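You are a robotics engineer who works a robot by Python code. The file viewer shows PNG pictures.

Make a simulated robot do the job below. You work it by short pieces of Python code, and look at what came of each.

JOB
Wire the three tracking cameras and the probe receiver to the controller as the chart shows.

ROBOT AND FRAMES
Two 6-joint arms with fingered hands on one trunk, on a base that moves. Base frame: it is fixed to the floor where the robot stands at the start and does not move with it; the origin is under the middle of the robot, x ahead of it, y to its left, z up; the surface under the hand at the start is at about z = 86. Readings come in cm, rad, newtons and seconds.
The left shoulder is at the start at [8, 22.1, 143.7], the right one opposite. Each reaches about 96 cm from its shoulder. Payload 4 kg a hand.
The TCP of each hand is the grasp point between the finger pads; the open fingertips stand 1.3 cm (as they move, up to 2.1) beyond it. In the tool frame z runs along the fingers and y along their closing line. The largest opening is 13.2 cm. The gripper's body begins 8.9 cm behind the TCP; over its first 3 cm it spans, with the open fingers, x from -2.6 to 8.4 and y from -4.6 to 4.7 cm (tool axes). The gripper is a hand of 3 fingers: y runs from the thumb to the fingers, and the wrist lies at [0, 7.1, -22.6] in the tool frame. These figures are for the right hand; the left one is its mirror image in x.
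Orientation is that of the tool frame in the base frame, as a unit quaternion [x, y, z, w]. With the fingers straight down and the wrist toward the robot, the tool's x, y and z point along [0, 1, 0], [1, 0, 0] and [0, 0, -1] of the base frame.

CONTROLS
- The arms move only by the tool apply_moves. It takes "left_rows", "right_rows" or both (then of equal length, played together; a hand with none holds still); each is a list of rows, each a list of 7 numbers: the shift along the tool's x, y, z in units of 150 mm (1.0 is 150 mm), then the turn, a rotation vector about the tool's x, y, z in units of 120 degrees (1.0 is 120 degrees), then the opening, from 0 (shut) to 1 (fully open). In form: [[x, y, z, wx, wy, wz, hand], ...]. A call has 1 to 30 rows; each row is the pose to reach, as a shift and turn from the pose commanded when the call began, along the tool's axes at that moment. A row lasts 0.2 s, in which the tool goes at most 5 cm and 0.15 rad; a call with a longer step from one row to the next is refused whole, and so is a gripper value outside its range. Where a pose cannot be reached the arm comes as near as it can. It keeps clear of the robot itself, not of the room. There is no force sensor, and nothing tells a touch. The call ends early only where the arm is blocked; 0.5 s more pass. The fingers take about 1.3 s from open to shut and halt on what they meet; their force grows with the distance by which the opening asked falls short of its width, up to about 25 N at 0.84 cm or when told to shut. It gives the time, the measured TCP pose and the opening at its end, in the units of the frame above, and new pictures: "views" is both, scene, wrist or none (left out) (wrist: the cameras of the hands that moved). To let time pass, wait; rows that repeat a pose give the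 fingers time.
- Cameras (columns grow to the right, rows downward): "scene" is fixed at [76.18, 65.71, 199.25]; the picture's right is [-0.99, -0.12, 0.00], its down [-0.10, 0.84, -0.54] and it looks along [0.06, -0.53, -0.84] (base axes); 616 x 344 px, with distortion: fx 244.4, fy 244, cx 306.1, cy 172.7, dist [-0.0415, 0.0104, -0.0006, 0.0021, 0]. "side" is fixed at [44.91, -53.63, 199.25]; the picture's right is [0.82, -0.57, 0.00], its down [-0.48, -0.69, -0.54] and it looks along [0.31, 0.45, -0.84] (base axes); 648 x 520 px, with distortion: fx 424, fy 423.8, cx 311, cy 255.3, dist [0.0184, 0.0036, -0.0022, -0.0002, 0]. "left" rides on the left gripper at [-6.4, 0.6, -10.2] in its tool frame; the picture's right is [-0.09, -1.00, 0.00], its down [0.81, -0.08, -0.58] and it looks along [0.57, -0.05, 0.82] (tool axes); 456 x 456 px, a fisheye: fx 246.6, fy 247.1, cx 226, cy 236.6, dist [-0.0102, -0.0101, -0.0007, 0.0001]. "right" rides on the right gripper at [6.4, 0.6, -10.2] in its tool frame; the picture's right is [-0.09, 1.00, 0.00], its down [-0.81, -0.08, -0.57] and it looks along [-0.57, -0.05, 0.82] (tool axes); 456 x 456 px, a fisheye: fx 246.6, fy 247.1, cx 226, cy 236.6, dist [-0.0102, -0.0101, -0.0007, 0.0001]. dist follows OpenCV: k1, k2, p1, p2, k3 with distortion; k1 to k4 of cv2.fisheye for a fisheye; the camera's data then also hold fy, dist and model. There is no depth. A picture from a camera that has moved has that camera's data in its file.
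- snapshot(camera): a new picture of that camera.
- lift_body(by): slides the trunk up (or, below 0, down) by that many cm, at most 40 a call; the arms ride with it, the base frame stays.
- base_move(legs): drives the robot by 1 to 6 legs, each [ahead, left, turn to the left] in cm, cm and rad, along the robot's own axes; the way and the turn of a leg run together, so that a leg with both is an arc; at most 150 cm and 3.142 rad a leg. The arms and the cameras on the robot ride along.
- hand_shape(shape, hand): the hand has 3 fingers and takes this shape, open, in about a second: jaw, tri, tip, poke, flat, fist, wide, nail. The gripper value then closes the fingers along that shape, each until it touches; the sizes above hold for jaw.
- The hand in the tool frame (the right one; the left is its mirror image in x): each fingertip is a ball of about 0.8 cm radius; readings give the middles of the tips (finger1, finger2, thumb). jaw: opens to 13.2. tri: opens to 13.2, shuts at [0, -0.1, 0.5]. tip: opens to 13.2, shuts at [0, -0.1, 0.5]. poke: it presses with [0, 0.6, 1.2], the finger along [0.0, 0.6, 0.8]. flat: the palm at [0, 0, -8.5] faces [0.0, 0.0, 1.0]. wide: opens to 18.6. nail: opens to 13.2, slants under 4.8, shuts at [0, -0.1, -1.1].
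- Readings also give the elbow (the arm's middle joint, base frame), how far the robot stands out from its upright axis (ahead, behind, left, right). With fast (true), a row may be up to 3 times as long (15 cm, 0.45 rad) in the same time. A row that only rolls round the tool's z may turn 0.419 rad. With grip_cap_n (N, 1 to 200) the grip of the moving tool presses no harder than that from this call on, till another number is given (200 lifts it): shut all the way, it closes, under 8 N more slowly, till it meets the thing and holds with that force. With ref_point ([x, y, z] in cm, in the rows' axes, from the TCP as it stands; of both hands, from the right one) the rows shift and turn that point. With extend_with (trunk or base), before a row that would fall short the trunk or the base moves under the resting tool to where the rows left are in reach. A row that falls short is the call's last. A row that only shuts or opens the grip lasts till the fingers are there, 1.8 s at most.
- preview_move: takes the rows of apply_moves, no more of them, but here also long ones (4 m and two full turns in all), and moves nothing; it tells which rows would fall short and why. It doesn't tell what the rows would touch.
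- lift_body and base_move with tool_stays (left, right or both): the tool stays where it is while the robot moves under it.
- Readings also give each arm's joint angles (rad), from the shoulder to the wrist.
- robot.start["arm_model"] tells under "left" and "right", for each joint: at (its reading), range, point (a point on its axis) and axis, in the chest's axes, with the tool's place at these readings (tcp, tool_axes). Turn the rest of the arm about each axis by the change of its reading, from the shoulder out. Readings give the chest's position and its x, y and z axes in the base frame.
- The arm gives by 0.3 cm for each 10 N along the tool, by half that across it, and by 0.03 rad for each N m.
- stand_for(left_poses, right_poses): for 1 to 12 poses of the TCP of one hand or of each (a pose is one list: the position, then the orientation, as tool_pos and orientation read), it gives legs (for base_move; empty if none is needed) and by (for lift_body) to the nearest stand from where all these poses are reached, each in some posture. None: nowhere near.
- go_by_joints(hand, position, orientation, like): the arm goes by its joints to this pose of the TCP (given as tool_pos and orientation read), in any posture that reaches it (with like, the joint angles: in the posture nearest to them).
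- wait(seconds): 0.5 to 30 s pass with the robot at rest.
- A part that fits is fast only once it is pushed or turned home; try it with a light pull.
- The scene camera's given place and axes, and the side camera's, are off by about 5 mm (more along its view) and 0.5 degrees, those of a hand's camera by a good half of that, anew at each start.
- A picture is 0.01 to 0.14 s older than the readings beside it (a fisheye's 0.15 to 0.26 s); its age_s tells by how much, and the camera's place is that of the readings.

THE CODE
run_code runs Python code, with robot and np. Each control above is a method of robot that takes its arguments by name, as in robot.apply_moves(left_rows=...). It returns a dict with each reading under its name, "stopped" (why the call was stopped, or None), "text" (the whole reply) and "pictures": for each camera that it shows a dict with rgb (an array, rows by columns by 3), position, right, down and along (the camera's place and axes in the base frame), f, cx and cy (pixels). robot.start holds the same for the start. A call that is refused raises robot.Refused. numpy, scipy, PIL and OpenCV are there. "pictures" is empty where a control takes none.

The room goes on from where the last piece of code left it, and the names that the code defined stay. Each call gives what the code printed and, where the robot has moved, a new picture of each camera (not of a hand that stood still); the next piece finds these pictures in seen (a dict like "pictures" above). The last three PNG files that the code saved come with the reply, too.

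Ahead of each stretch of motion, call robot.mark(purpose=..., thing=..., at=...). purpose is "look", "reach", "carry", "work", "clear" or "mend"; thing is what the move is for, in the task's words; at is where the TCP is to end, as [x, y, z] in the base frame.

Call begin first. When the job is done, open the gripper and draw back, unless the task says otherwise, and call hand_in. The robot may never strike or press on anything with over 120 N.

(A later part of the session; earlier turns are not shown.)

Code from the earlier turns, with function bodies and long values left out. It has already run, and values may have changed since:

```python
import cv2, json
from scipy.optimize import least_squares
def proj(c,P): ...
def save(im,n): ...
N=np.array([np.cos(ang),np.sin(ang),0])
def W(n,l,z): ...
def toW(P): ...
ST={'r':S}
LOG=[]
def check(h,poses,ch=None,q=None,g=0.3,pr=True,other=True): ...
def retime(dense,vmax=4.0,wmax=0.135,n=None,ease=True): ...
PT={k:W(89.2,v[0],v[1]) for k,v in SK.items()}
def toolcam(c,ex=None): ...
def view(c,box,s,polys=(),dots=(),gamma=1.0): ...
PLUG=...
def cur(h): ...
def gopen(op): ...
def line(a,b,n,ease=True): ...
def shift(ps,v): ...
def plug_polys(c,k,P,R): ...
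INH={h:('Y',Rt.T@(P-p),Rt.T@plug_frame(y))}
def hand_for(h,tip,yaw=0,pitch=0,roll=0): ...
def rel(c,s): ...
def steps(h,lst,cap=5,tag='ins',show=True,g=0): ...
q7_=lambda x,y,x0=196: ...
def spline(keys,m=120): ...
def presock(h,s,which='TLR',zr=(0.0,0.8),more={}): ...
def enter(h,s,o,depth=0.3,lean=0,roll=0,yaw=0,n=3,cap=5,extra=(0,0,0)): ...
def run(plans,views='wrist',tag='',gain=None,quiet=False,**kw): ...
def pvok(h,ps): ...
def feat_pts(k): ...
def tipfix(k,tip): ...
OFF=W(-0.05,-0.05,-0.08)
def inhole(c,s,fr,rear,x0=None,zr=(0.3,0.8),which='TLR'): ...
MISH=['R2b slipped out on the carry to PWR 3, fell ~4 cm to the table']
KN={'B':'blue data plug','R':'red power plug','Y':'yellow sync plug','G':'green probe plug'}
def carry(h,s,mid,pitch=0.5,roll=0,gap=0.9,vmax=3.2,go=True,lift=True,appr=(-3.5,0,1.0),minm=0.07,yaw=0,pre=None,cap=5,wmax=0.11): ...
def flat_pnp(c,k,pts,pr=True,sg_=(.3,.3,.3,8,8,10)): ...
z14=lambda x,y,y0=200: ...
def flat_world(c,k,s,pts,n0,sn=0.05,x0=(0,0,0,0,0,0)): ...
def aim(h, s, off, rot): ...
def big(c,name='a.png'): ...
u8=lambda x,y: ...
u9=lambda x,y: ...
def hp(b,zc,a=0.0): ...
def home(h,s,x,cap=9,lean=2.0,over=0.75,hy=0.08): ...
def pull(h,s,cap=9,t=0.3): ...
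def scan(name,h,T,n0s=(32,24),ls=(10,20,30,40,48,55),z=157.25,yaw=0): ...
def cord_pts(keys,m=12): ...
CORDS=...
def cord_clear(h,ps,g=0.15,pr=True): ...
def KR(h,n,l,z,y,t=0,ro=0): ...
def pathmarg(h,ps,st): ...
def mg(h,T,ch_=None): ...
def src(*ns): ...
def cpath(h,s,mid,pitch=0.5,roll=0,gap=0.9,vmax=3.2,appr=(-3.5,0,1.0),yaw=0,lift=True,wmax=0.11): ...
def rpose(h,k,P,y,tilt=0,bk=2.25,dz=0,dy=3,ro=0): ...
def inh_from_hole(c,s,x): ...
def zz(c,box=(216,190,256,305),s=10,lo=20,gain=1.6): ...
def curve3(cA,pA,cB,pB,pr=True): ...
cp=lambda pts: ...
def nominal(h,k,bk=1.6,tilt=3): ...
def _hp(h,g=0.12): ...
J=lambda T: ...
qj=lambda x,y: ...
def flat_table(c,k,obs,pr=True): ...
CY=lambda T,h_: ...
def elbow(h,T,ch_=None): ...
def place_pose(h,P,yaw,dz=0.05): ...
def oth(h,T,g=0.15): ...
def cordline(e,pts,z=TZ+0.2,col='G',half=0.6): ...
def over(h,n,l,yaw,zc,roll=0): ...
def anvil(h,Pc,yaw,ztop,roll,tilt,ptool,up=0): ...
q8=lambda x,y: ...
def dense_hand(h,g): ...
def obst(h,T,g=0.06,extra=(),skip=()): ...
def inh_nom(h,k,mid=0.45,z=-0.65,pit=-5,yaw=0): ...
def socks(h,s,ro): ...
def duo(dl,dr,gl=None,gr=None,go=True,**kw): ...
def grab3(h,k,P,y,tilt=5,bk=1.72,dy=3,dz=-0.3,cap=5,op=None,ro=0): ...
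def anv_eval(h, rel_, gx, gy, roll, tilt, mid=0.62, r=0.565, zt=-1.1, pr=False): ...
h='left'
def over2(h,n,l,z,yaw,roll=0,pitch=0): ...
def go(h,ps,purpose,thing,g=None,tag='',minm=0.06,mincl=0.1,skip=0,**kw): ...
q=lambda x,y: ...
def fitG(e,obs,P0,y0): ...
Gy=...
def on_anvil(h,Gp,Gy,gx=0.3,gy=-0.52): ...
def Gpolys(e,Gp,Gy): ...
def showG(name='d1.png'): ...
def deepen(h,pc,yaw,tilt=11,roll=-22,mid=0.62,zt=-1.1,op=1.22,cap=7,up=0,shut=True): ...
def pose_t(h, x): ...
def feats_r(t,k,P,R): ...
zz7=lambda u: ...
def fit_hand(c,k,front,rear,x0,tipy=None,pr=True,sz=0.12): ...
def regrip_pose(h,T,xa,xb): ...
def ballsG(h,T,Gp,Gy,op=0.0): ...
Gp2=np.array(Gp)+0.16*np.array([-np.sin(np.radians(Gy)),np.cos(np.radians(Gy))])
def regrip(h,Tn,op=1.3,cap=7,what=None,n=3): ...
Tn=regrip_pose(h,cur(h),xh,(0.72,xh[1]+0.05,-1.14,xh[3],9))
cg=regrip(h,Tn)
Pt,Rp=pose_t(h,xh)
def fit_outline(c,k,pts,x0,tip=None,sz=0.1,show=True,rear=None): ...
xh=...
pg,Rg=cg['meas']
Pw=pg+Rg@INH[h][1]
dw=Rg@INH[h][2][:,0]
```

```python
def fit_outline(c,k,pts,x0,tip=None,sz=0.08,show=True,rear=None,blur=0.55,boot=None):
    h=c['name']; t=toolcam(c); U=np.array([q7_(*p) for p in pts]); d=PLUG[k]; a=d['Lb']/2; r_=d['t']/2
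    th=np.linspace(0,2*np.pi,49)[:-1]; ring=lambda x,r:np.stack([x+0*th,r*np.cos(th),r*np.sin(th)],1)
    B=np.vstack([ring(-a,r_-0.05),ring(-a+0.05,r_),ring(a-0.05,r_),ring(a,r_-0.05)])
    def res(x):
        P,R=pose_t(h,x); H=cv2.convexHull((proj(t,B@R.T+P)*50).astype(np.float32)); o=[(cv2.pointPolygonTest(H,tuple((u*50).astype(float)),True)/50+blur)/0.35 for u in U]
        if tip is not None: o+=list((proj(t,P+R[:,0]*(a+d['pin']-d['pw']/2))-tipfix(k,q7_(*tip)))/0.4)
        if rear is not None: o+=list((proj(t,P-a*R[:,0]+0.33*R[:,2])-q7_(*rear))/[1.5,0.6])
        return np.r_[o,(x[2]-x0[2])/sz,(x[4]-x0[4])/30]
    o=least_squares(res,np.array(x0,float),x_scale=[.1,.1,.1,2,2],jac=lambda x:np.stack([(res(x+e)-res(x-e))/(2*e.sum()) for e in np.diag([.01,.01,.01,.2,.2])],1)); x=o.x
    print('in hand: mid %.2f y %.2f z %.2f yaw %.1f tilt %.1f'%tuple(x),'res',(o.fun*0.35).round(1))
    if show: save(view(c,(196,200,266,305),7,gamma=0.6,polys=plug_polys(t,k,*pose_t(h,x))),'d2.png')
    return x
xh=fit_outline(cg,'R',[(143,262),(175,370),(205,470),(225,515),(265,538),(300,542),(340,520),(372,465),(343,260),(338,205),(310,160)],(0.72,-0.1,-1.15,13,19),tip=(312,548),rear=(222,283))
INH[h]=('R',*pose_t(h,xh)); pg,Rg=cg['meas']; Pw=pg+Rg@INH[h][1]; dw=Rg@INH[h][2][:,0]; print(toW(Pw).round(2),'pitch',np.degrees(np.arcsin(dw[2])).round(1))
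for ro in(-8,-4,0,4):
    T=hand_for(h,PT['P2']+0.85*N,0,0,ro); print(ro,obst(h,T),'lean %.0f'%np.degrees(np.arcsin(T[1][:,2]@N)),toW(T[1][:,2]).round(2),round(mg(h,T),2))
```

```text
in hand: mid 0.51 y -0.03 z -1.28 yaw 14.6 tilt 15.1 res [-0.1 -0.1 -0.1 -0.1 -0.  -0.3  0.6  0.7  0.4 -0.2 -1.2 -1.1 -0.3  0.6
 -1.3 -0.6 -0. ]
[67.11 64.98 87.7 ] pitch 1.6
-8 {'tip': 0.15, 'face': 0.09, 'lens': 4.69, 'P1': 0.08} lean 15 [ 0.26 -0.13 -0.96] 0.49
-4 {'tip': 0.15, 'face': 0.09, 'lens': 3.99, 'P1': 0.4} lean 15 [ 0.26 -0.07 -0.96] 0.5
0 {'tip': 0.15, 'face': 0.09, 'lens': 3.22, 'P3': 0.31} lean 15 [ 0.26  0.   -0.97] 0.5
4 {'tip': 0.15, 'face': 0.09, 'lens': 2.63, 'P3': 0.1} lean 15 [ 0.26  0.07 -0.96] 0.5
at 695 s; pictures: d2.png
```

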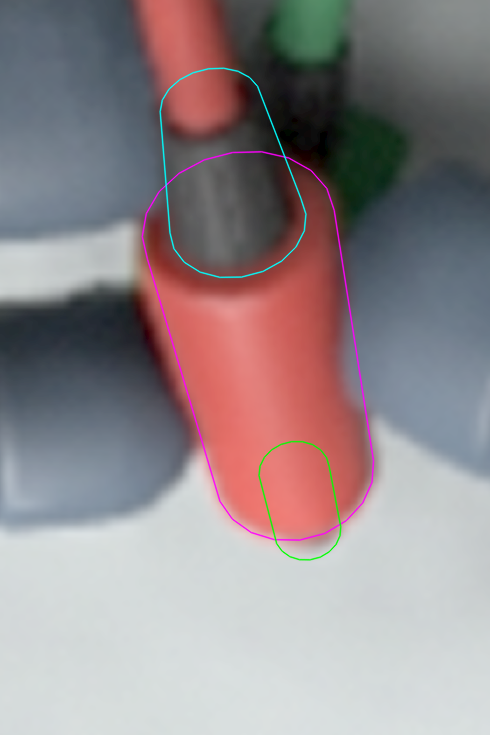

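```python
xh=np.array([0.56,-0.04,-1.24,14.6,16.5]); INH[h]=('R',*pose_t(h,xh))
s='P2'; Tp=hand_for(h,PT[s]-0.9*N-OFF,0,0.5,-3)
T0=cur(h); pre=[shift(T0,W(-0.05,0.03,1)*z) for z in (0.25,0.7,1.4)]
keys=[pre[-1],over2(h,70,60.5,93,48,-16),over2(h,76,54,96.5,20,-7),over2(h,82.5,52.6,95.5,4,-3),shift(Tp,W(-1.2,-0.1,2.2)),Tp]
ps=pre+retime(spline(keys),3.0,0.11); print(len(ps)); check(h,ps[3:],g=0.08); cord_clear(h,ps,g=0.08); pvok(h,ps)
print([min(obst(h,p).values()) for p in ps[8:]]); print([toW(p[0]).round(1).tolist() for p in ps[3:]])
```

```text
20
left {'n': 17, 'marg': np.float64(0.79), 'at': 5, 'jstep': np.float64(0.14), 'clear': (1.5, 8, 12), 'cat': 0, 'other': np.float64(31.7), 'qend': [0.38, 0.26, 1.05, -0.63, -0.75, -1.75]}
{'B1': (4.6, 19, 35), 'B2': (9.1, 19, 3), 'B3': (2.0, 19, 8), 'R2': (1.1, 19, 1)} of 20
preview: every row is in reach
[9.0, 9.0, 9.0, 9.0, 9.0, 9.0, 8.91, 6.88, 4.67, 2.74, 1.2, 0.57]
[[67.7, 64.7, 88.0], [68.1, 64.0, 88.6], [68.5, 63.1, 89.4], [69.0, 62.1, 90.2], [69.6, 61.0, 91.1], [70.3, 59.9, 91.9], [71.1, 58.6, 92.7], [72.0, 57.2, 93.5], [73.2, 55.9, 94.3], [74.6, 54.7, 94.9], [76.4, 53.6, 95.2], [78.5, 52.9, 95.3], [80.9, 52.6, 94.9], [83.2, 52.8, 93.3], [84.7, 53.3, 91.0], [85.6, 53.5, 89.3], [86.0, 53.5, 88.6]]
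at 695 s; pictures: scene, side
```

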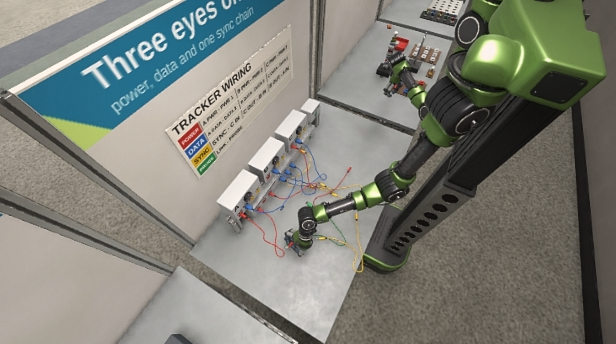

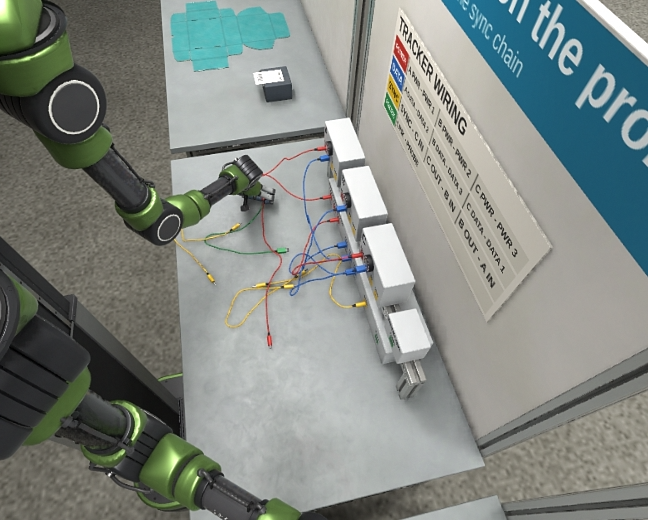

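```python
robot.mark(purpose='carry',thing='red power plug to PWR 2',at=Tp[0].tolist())
r=run({h:(pre,0)},tag='lift',grip_cap_n=7,gain=0)
save(np.hstack([view(x,(196,180,266,305),7,gamma=0.6) for x in (cg,ST[h])]),'d1.png')
```

```text
left W [67.54 64.71 87.65] err [-0.06 -0.23 -0.07] [-0.3 -0.1 -0. ] open 0.83 [[-1.11, 1.3, -1.0], [1.28, 1.07, -1.15], [0.07, -1.24, -1.21]] t 695.9
at 696 s; pictures: scene, left, side, d1.png
```

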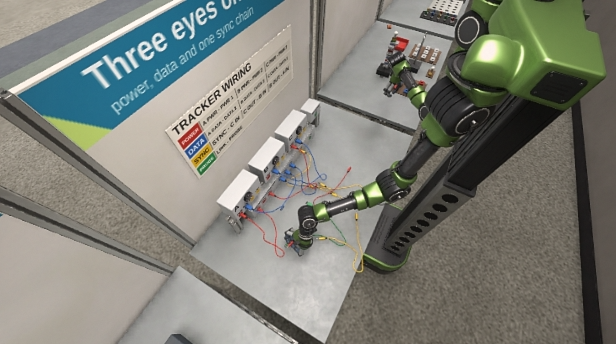

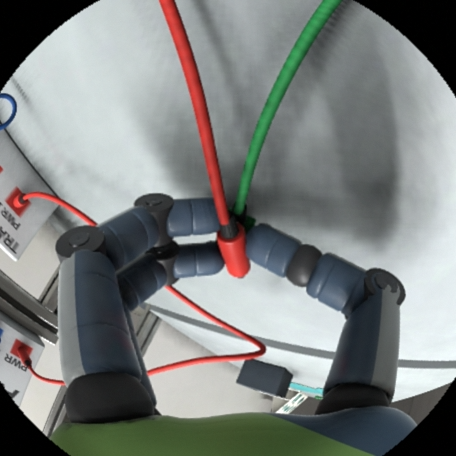

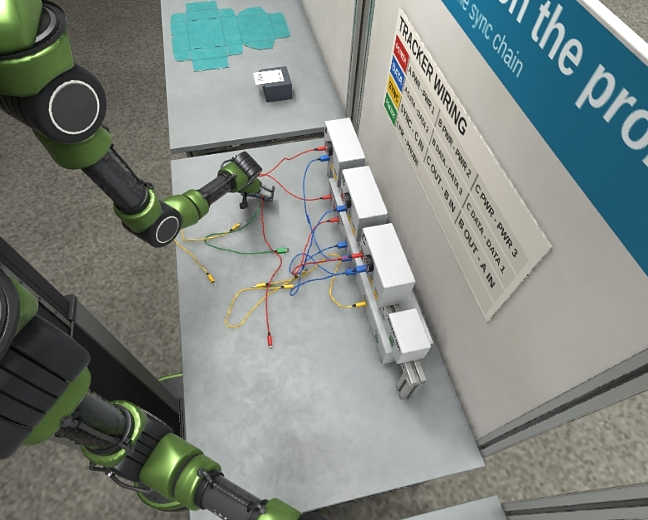

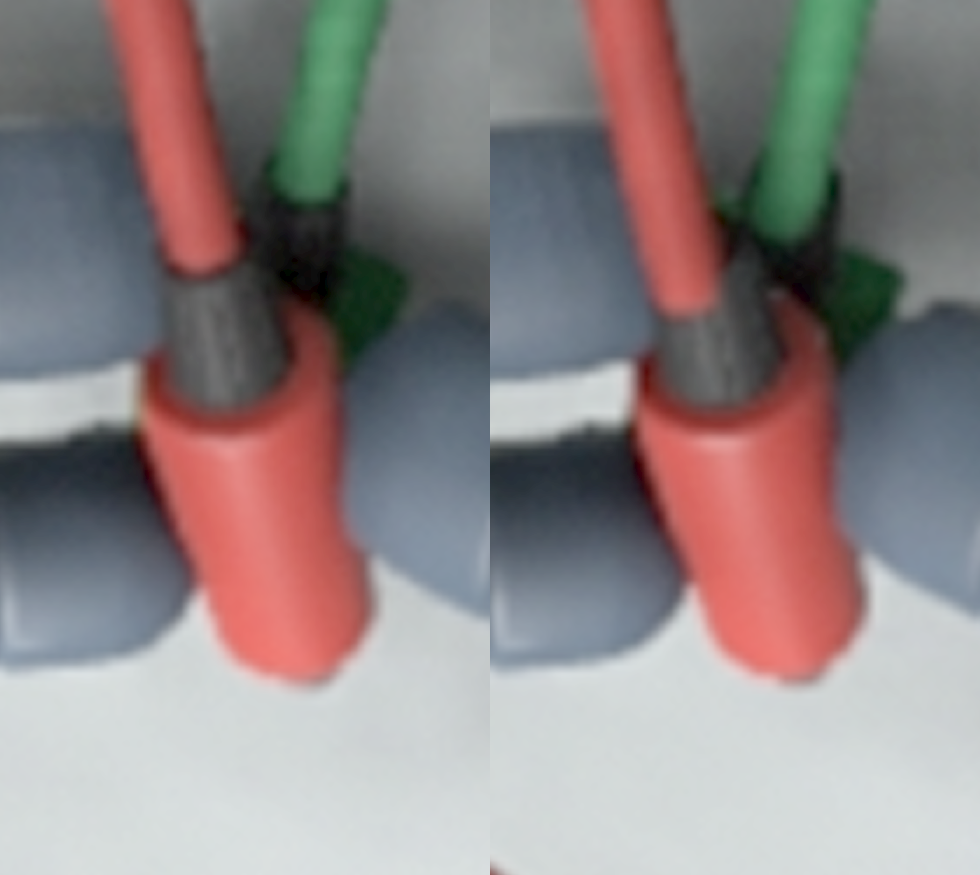

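```python
MISH.append('Ga lifted 1.3 cm along once more (R3a)')
T1=cur(h); Td=shift(T1,W(0.05,-0.03,-1.3))
robot.mark(purpose='mend',thing='green plug caught in the grip',at=Td[0].tolist())
r=run({h:(line(T1,Td,3),0)},tag='down',grip_cap_n=7,gain=0,views='none')
r=run({h:([Td]*2,gopen(1.03))},tag='ease',grip_cap_n=7,gain=0); c1=ST[h]
Tu=shift(Td,W(-0.3,0.15,1.3)); r=run({h:([shift(Td,W(-0.1,0.05,0.15)),shift(Td,W(-0.25,0.12,0.6)),Tu],gopen(1.03))},tag='lift',gain=0)
save(np.hstack([view(x,(196,180,266,305),7,gamma=0.6) for x in (c1,ST[h])]),'d1.png'); print(ST['r']['left_fingertips'])
```

```text
left W [67.77 64.82 86.52] err [ 0.12 -0.1   0.1 ] [-0.3 -0.  -0.1] open 0.83 [[-1.11, 1.3, -1.0], [1.28, 1.07, -1.15], [0.07, -1.24, -1.21]] t 696.8
left W [67.59 64.81 86.44] err [-0.07 -0.11  0.02] [-0.3  0.  -0.1] open 1.03  t 697.5
left W [67.21 64.93 87.67] err [-0.14 -0.14 -0.05] [-0.4  0.  -0.1] open 1.05  t 698.8
[[-1.2, 1.48, -0.98], [1.17, 1.15, -1.14], [-0.02, -1.4, -1.32]]
at 699 s; pictures: scene, left, side, d1.png
```

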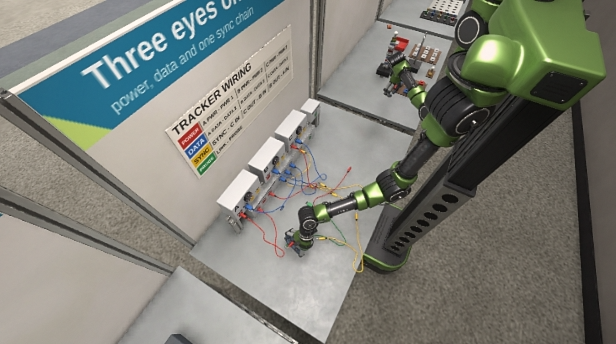

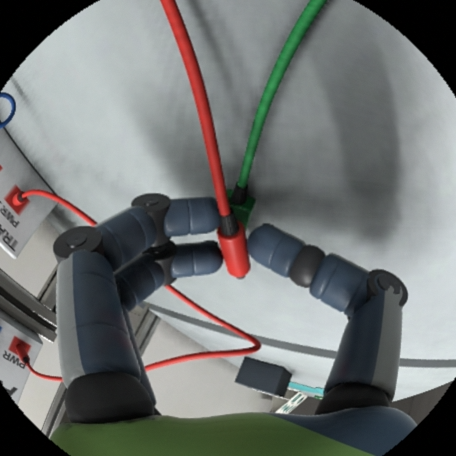

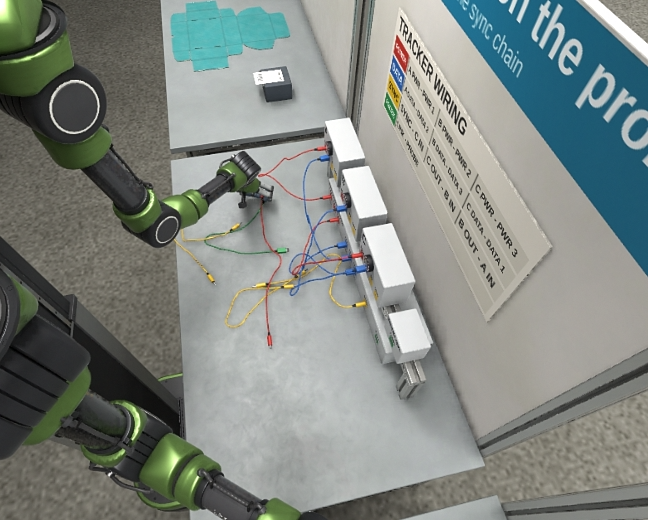

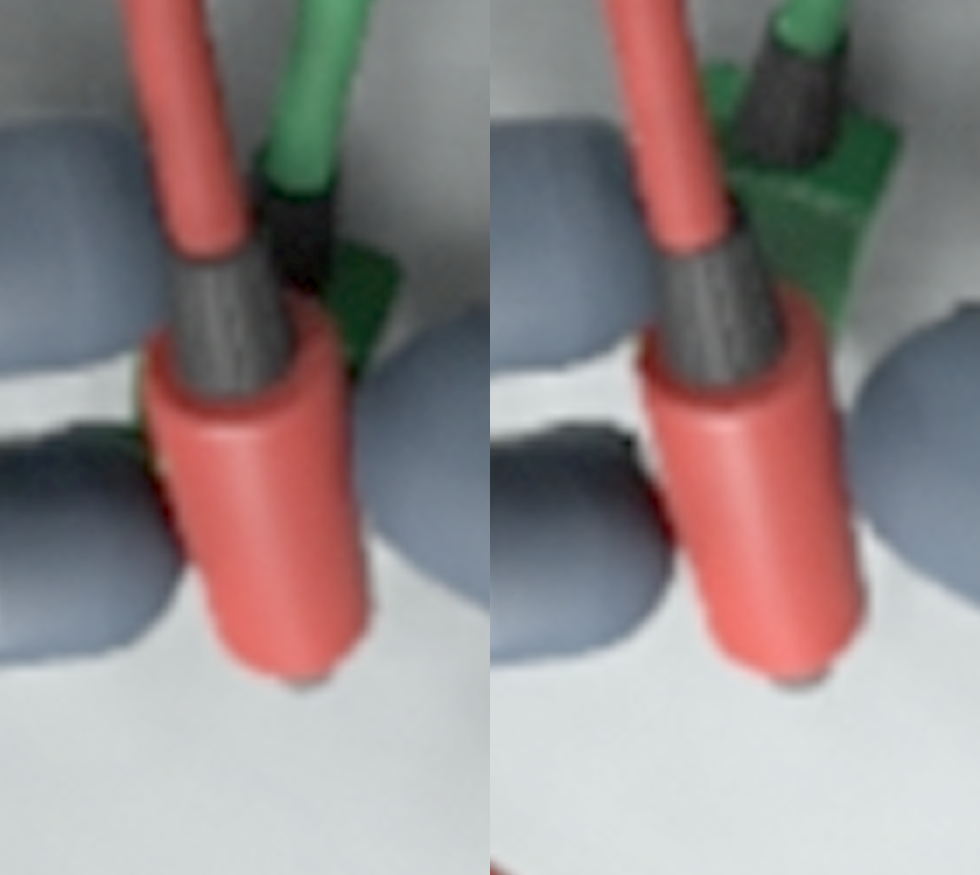

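```python
T0=cur(h); xh=np.array([0.56,-0.06,-1.22,13.5,15]); INH[h]=('R',*pose_t(h,xh)); Tp=hand_for(h,PT[s]-0.9*N-OFF,0,0.5,-3)
keys=[T0,over2(h,70,60.5,93,48,-16),over2(h,76,54,96.5,20,-7),over2(h,82.5,52.6,95.5,4,-3),shift(Tp,W(-1.2,-0.1,2.2)),Tp]
ps=[T0]+retime(spline(keys),3.0,0.11)
r=go(h,ps,'carry','red power plug to PWR 2',g=0,tag='preP2',grip_cap_n=7)
if r: c=presock(h,s)
```

```text
left {'n': 18, 'marg': np.float64(0.75), 'at': 7, 'jstep': np.float64(0.14), 'clear': (1.3, 8, 12), 'cat': 0, 'other': np.float64(32.0), 'qend': [0.37, 0.28, 1.04, -0.63, -0.79, -1.74]}
preview: every row is in reach
left W [85.95 53.42 88.61] err [-0.03 -0.04  0.01] [-0.4  0.1 -0.1] open 0.71 [[-1.17, 1.15, -1.08], [1.21, 1.08, -1.06], [0.0, -1.17, -1.23]] t 702.8
loc-cmd [-0.   -0.1   0.02] loc-meas [ 0.02 -0.08  0.01] res {'T': -0.01, 'L': -0.01, 'R': -0.01}
tip-socket [-0.87 -0.06  0.1 ] yaw -0.1 pitch 0.4 roll -3.4 lean 15.4
at 703 s; pictures: scene, left, side, d1.png
```

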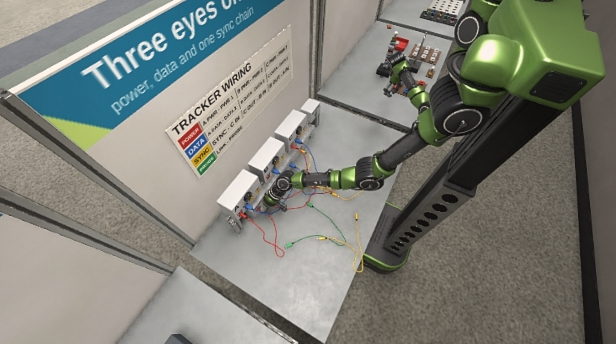

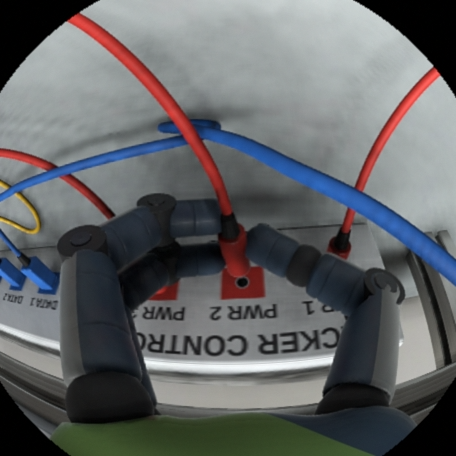

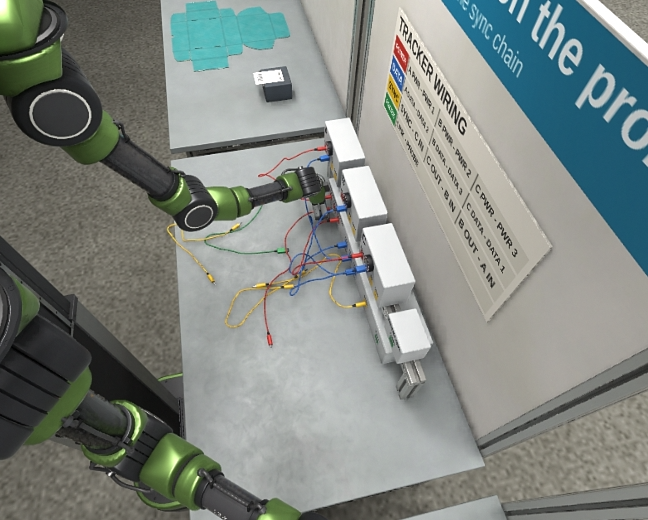

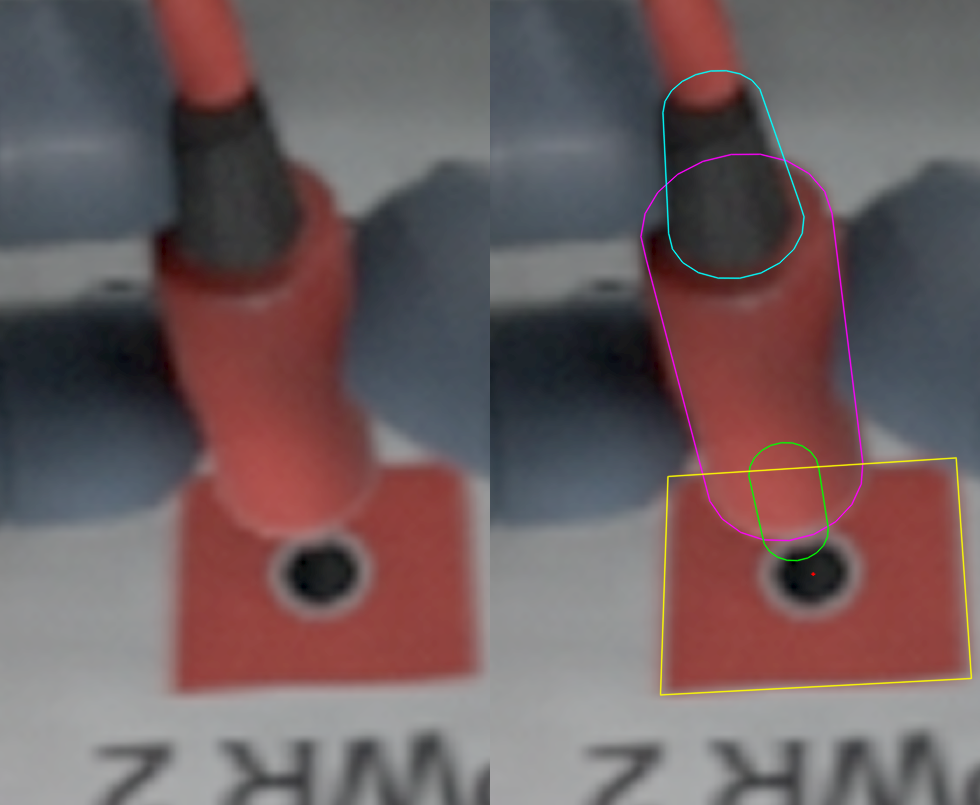

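```python
for z0 in(-1.1,-1.25):
    xh=fit_outline(c,'R',[(156,262),(186,380),(213,480),(245,525),(295,537),(350,514),(378,460),(354,250),(337,190),(300,158)],(0.6,-0.1,z0,13,18),rear=(243,283),sz=0.03)
    INH[h]=('R',*pose_t(h,xh)); o=rel(c,s)
```

```text
in hand: mid 0.62 y -0.09 z -1.13 yaw 13.2 tilt 16.1 res [-0.1 -0.2 -0.  -0.1 -0.2  0.1 -0.2 -0.1 -0.  -0.8  0.4 -0.9 -0.3 -0. ]
tip-socket [-0.77 -0.06 -0.02] yaw -0.4 pitch -0.7 roll -3.3 lean 15.4
in hand: mid 0.52 y -0.08 z -1.26 yaw 13.2 tilt 17.2 res [ 0.1 -0.   0.1 -0.1 -0.2  0.1 -0.   0.2  0.1 -0.7  0.4 -0.7 -0.1 -0. ]
tip-socket [-0.91 -0.05  0.04] yaw -0.5 pitch -1.7 roll -3.3 lean 15.4
at 703 s; pictures: d2.png
```

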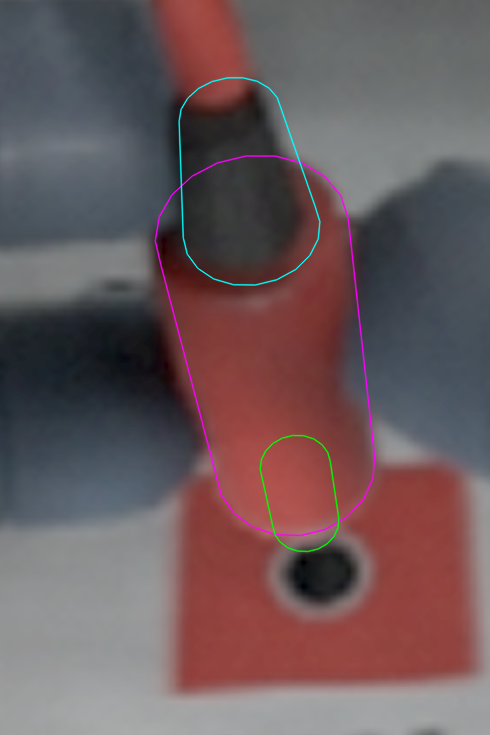

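```python
xh=np.array([0.58,-0.085,-1.18,13.6,16.5]); INH[h]=('R',*pose_t(h,xh)); o=rel(c,s)
c=enter(h,s,o,depth=0.45,lean=0.8,n=3,cap=9)
```

```text
tip-socket [-0.83 -0.04  0.01] yaw -0.1 pitch -1.1 roll -3.4 lean 15.4
clear (0.7, 0, 15, 0.69)
left W [86.99 53.52 88.55] err [-0.28  0.04 -0.01] [ 0.3  0.3 -0.1] open 0.7 [[-1.17, 1.15, -1.08], [1.23, 1.04, -1.12], [0.0, -1.17, -1.23]] t 704.0
at 704 s; pictures: scene, left, side, d1.png
```

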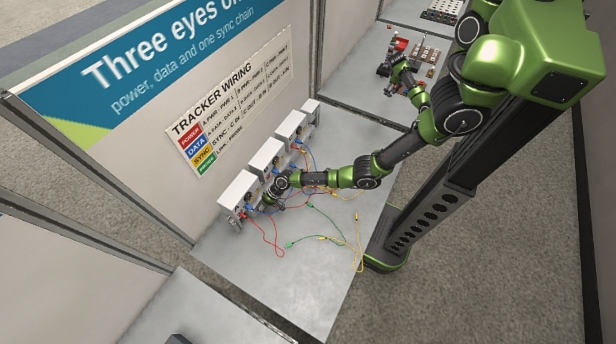

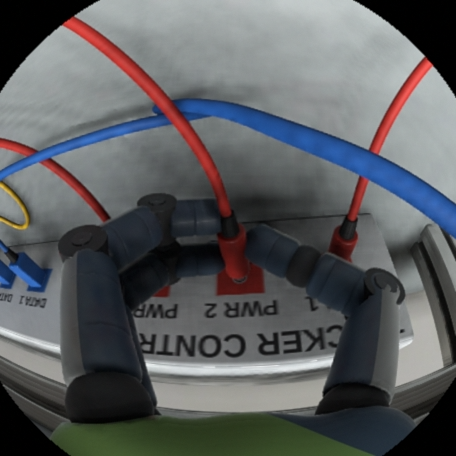

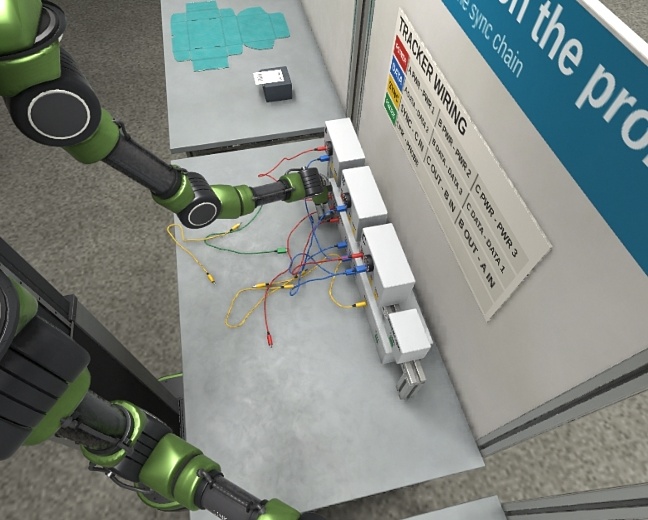

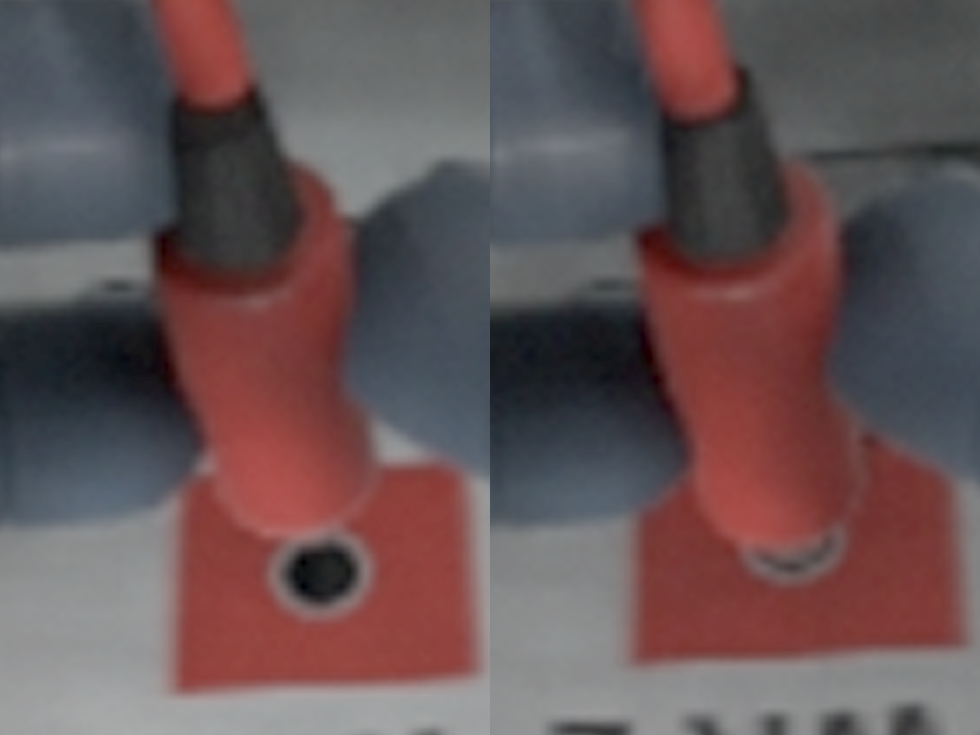

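```python
x=inhole(c,s,(783,545),(730,282),x0=196); o=rel(c,s); big(c)
```

```text
loc-cmd [-0.32 -0.07 -0.14] loc-meas [-0.05 -0.11 -0.14] res {'T': 0.01, 'L': 0.01, 'R': 0.01}
gap 0.72 yaw 1.0 pitch 1.2 res [ 0.6 -0.1 -0.1  0. ] mid in tool [ 0.62 -0.04 -1.28] was [ 0.58 -0.08 -1.18] grip off axis [-0.05 -0.06]
tip-socket [ 0.13  0.01 -0.17] yaw -0.1 pitch -0.5 roll -3.0 lean 16.0
at 704 s; pictures: d2.png, a.png
```

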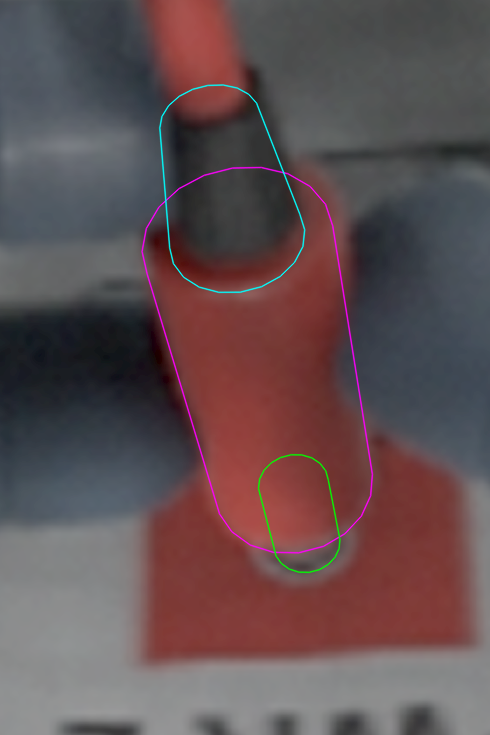

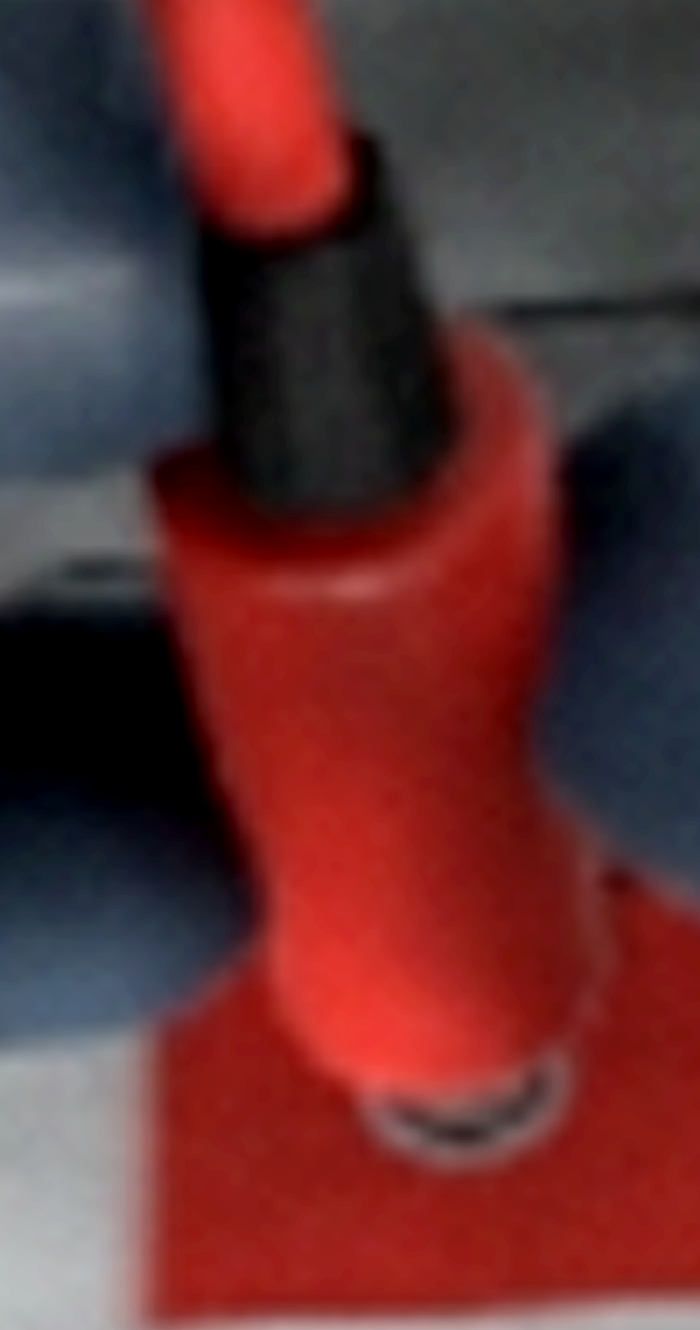

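```python
def bg(c,box=(216,255,256,300),s=9): 
    im=view(c,box,s,gamma=0.8).astype(float); return np.clip((im-20)*1.9,0,255).astype(np.uint8)
save(np.vstack([np.hstack([bg(LOG[i]) for i in(414,415,416,417)]),np.hstack([bg(LOG[i]) for i in(418,419,420)]+[bg(c)])]),'a.png')
for i in range(414,421): print(i,toW(LOG[i]['tool'][0]).round(2),toW(LOG[i]['est'][0]).round(2) if 'est' in LOG[i] else '',toW(LOG[i]['loc'][0]).round(2) if 'loc' in LOG[i] else '')
```

```text
414 [ 85.95  67.09 101.8 ] [ 85.86  67.19 101.88] [ 85.78  67.06 101.76]
415 [ 86.75  67.4  101.95] [ 86.61  67.44 102.07] [ 86.62  67.3  101.88]
416 [ 86.85  67.38 101.8 ] [ 87.03  67.4  101.95] [ 86.86  67.27 101.73]
417 [ 87.03  67.53 101.77] [ 87.29  67.48 102.  ] 
418 [ 87.59  67.26 101.7 ] [ 87.86  67.48 101.97] 
419 [ 87.71  67.32 101.74] [ 88.07  67.44 101.94] [ 87.49  67.28 101.7 ]
420 [ 87.52  67.31 101.77] [ 87.17  67.46 101.92]
at 704 s; pictures: a.png
```

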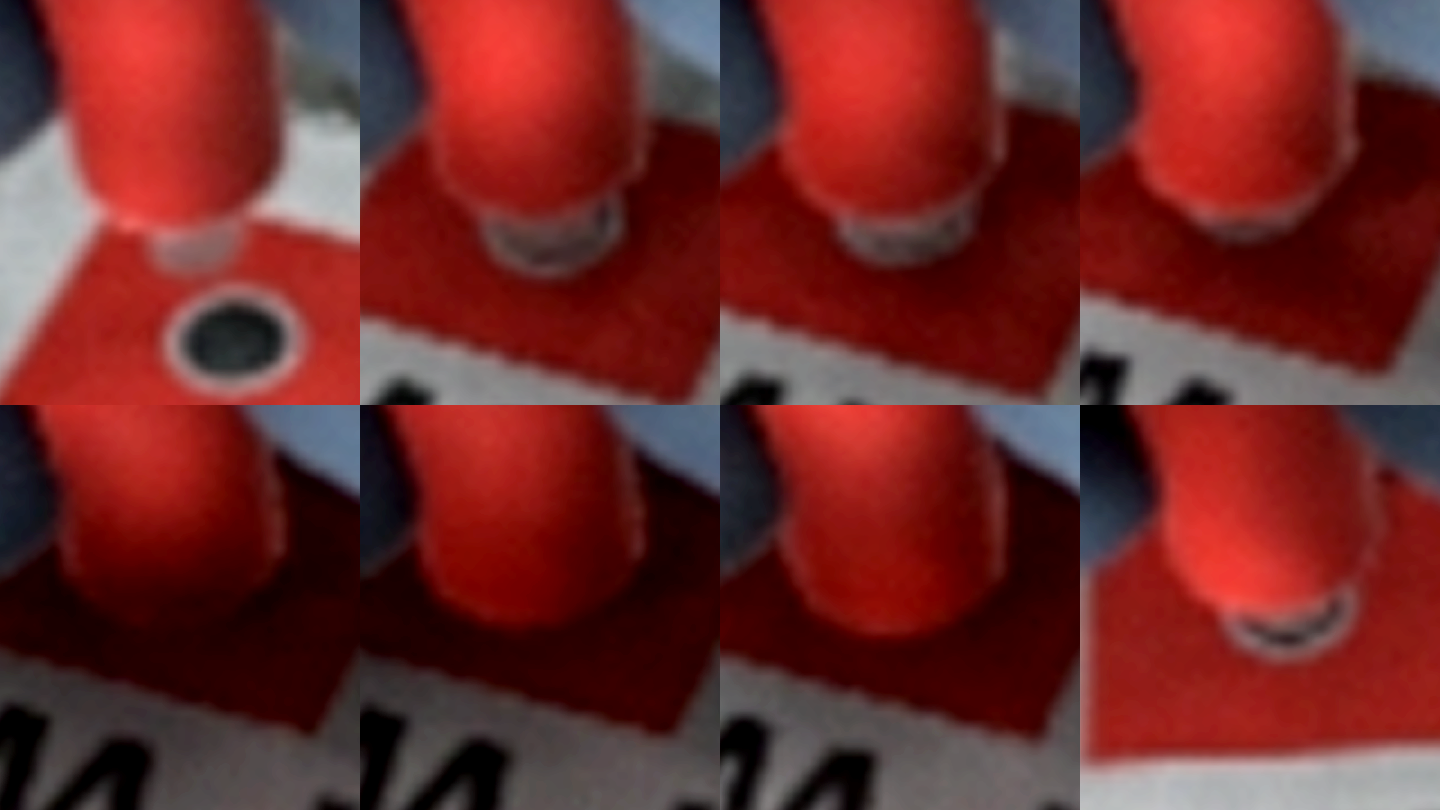

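```python
robot.mark(purpose='work',thing='red power plug into PWR 2',at=(cur(h)[0]+W(0.2,0,0.15)).tolist())
c=steps(h,[((-0.12,0,0.15),0,2),((0.3,0,0.0),0,2)],cap=10)
save(np.hstack([bg(x) for x in LOG[-8:] if x['name']=='left'][-2:]),'a.png')
```

```text
clear (0.6, 0, 15, 0.68)
left W [87.1  53.45 88.6 ] err [-0.35 -0.03 -0.11] [ 0.3  0.3 -0.1] open 0.69 [[-1.17, 1.15, -1.08], [1.14, 1.04, -1.13], [0.0, -1.17, -1.23]] t 705.2
at 705 s; pictures: scene, side, d1.png, a.png
```

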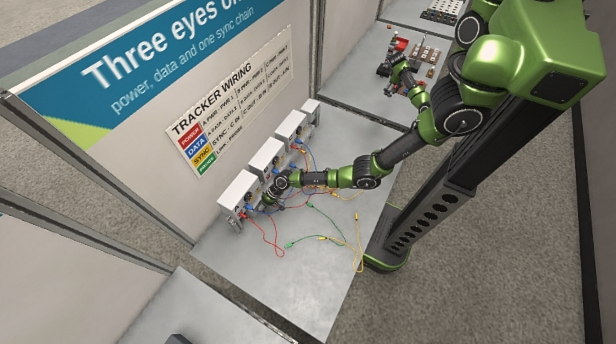

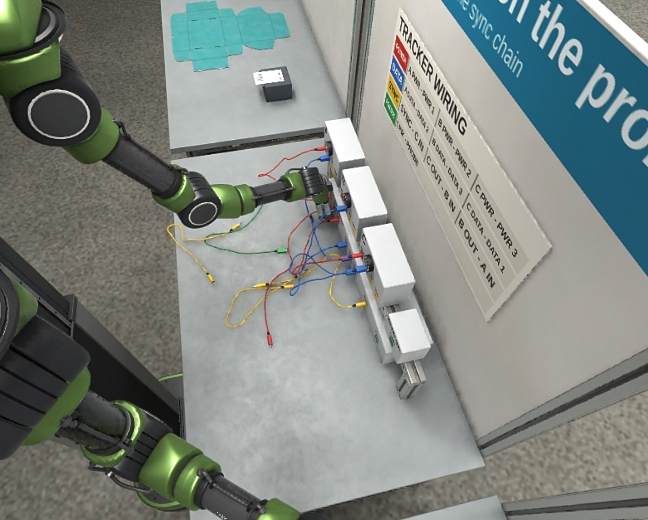

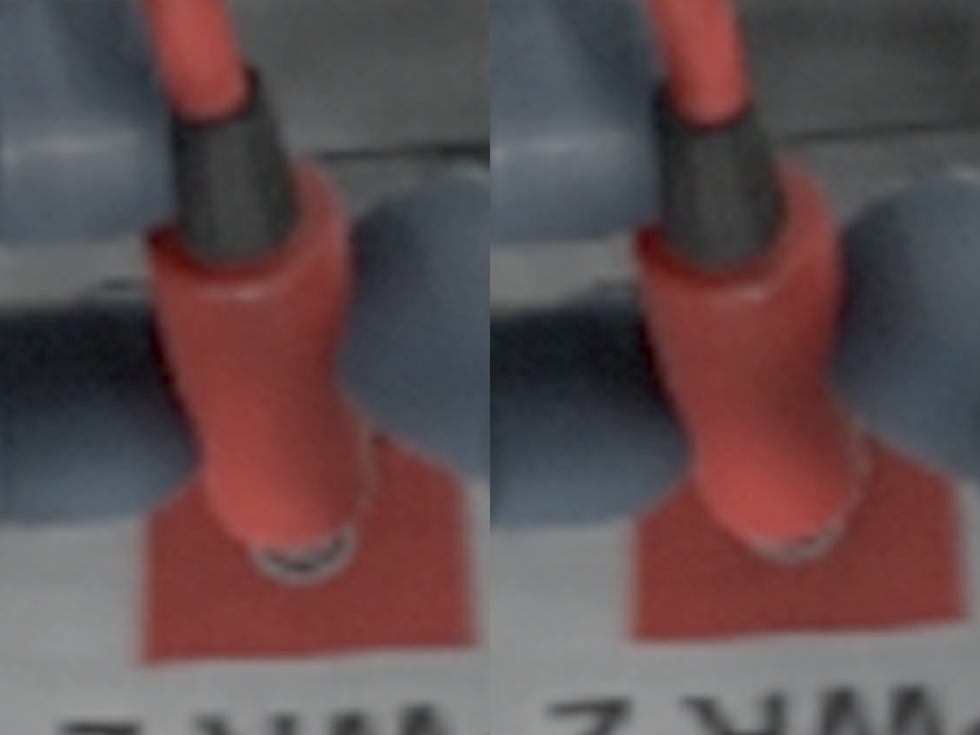

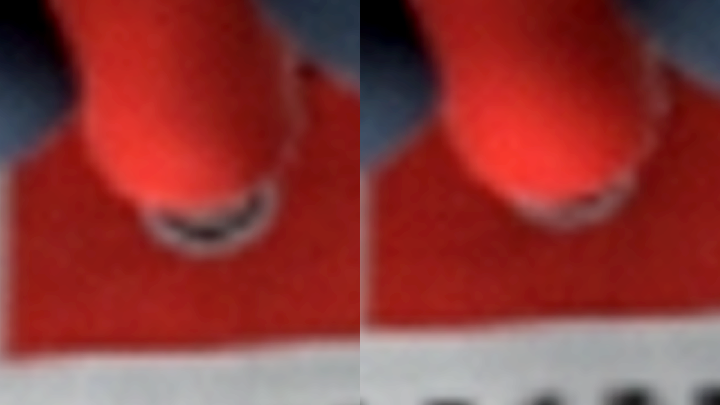

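```python
x=inhole(c,s,(785,545),(730,284),x0=196)
robot.mark(purpose='work',thing='press red power plug home in PWR 2',at=(cur(h)[0]+W(0.7,0,0)).tolist())
c=steps(h,[((0.72,0,0.02),0.5,4)],cap=11)
```

```text
loc-cmd [-0.36 -0.09 -0.21] loc-meas [-0.01 -0.06 -0.1 ] res {'T': 0.0, 'L': 0.01, 'R': 0.01}
gap 0.42 yaw 1.7 pitch 1.6 res [ 0.9 -0.2 -0.1  0. ] mid in tool [ 0.74 -0.07 -1.14] was [ 0.58 -0.08 -1.18] grip off axis [-0.07 -0.07]
clear (-0.1, 0, 15, 0.66)
left W [87.39 53.44 88.49] err [-0.79 -0.04 -0.24] [-0.   0.4  0. ] open 0.71 [[-1.17, 1.15, -1.08], [1.19, 0.96, -1.12], [0.01, -1.08, -1.31]] t 706.3
at 706 s; pictures: scene, side, d2.png, d1.png
```

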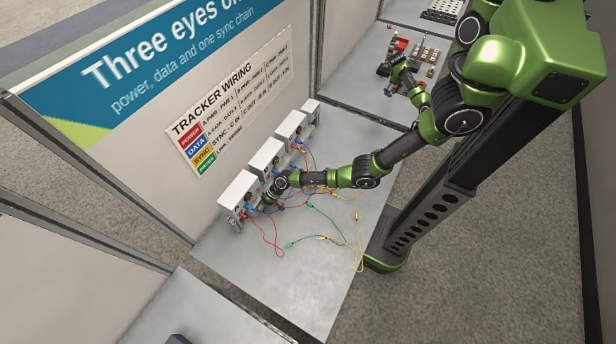

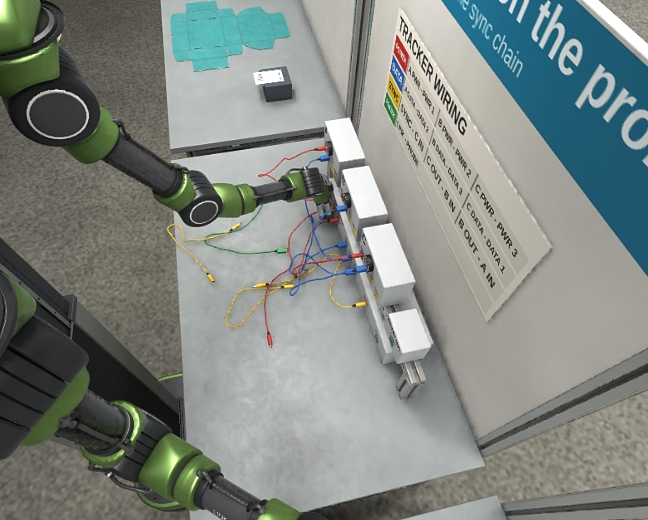

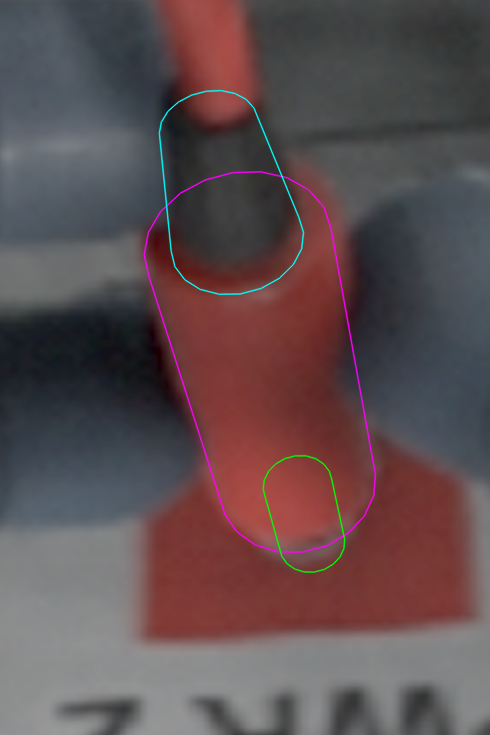

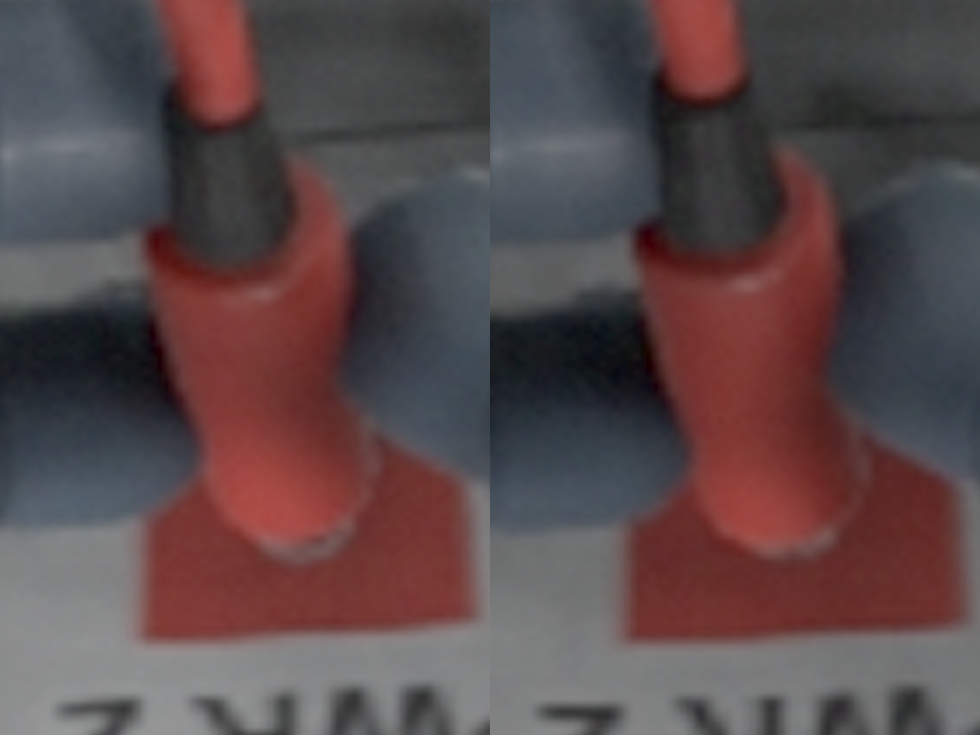

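```python
x=inhole(c,s,(785,545),(728,273),x0=196); o=rel(c,s); print(obst(h,c['loc']))
```

```text
loc-cmd [-0.83 -0.1  -0.37] loc-meas [-0.03 -0.06 -0.13] res {'T': 0.0, 'L': 0.01, 'R': 0.01}
gap 0.37 yaw 1.5 pitch 2.8 res [ 0.5 -0.1 -0.1  0. ] mid in tool [ 0.57 -0.03 -1.3 ] was [ 0.58 -0.08 -1.18] grip off axis [-0.06 -0.12]
tip-socket [ 0.53 -0.   -0.2 ] yaw 0.0 pitch -0.1 roll -3.3 lean 16.4
{'tip': 0.54, 'face': 0.69, 'lens': 4.4, 'P1': 0.33}
at 706 s; pictures: d2.png
```

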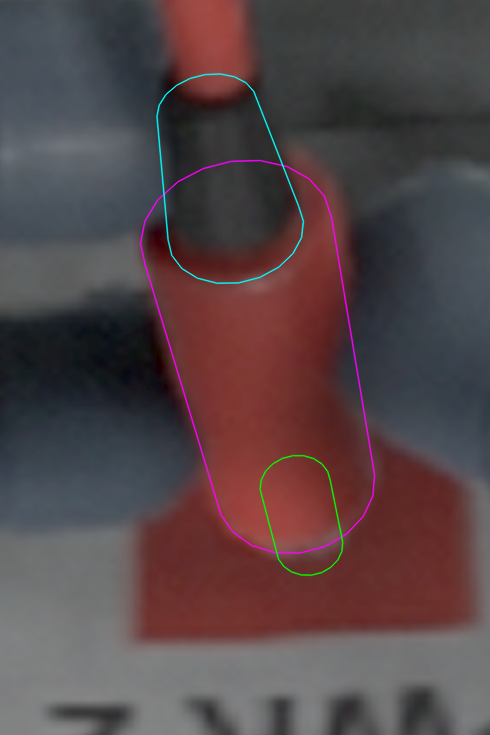

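```python
robot.mark(purpose='work',thing='press red power plug home in PWR 2',at=(cur(h)[0]+W(-0.15,0.09,0.17)).tolist())
c=steps(h,[((-0.3,0.09,0.12),0,2),((0.15,0,0.06),0,2)],cap=11)
x=inhole(c,s,(785,545),(728,280),x0=196)
```

```text
clear (0.0, 0, 15, 0.66)
left W [87.51 53.49 88.55] err [-0.52 -0.08 -0.36] [ 0.   0.3 -0.1] open 0.7 [[-1.17, 1.15, -1.08], [1.19, 1.15, -1.13], [0.01, -1.08, -1.31]] t 707.4
loc-cmd [-0.51 -0.16 -0.45] loc-meas [ 0.01 -0.08 -0.08] res {'T': 0.0, 'L': 0.01, 'R': 0.01}
gap 0.05 yaw 1.4 pitch 2.7 res [ 0.5 -0.1 -0.   0. ] mid in tool [ 0.71 -0.05 -1.17] was [ 0.58 -0.08 -1.18] grip off axis [-0.05 -0.1 ]
at 707 s; pictures: scene, side, d1.png, d2.png
```

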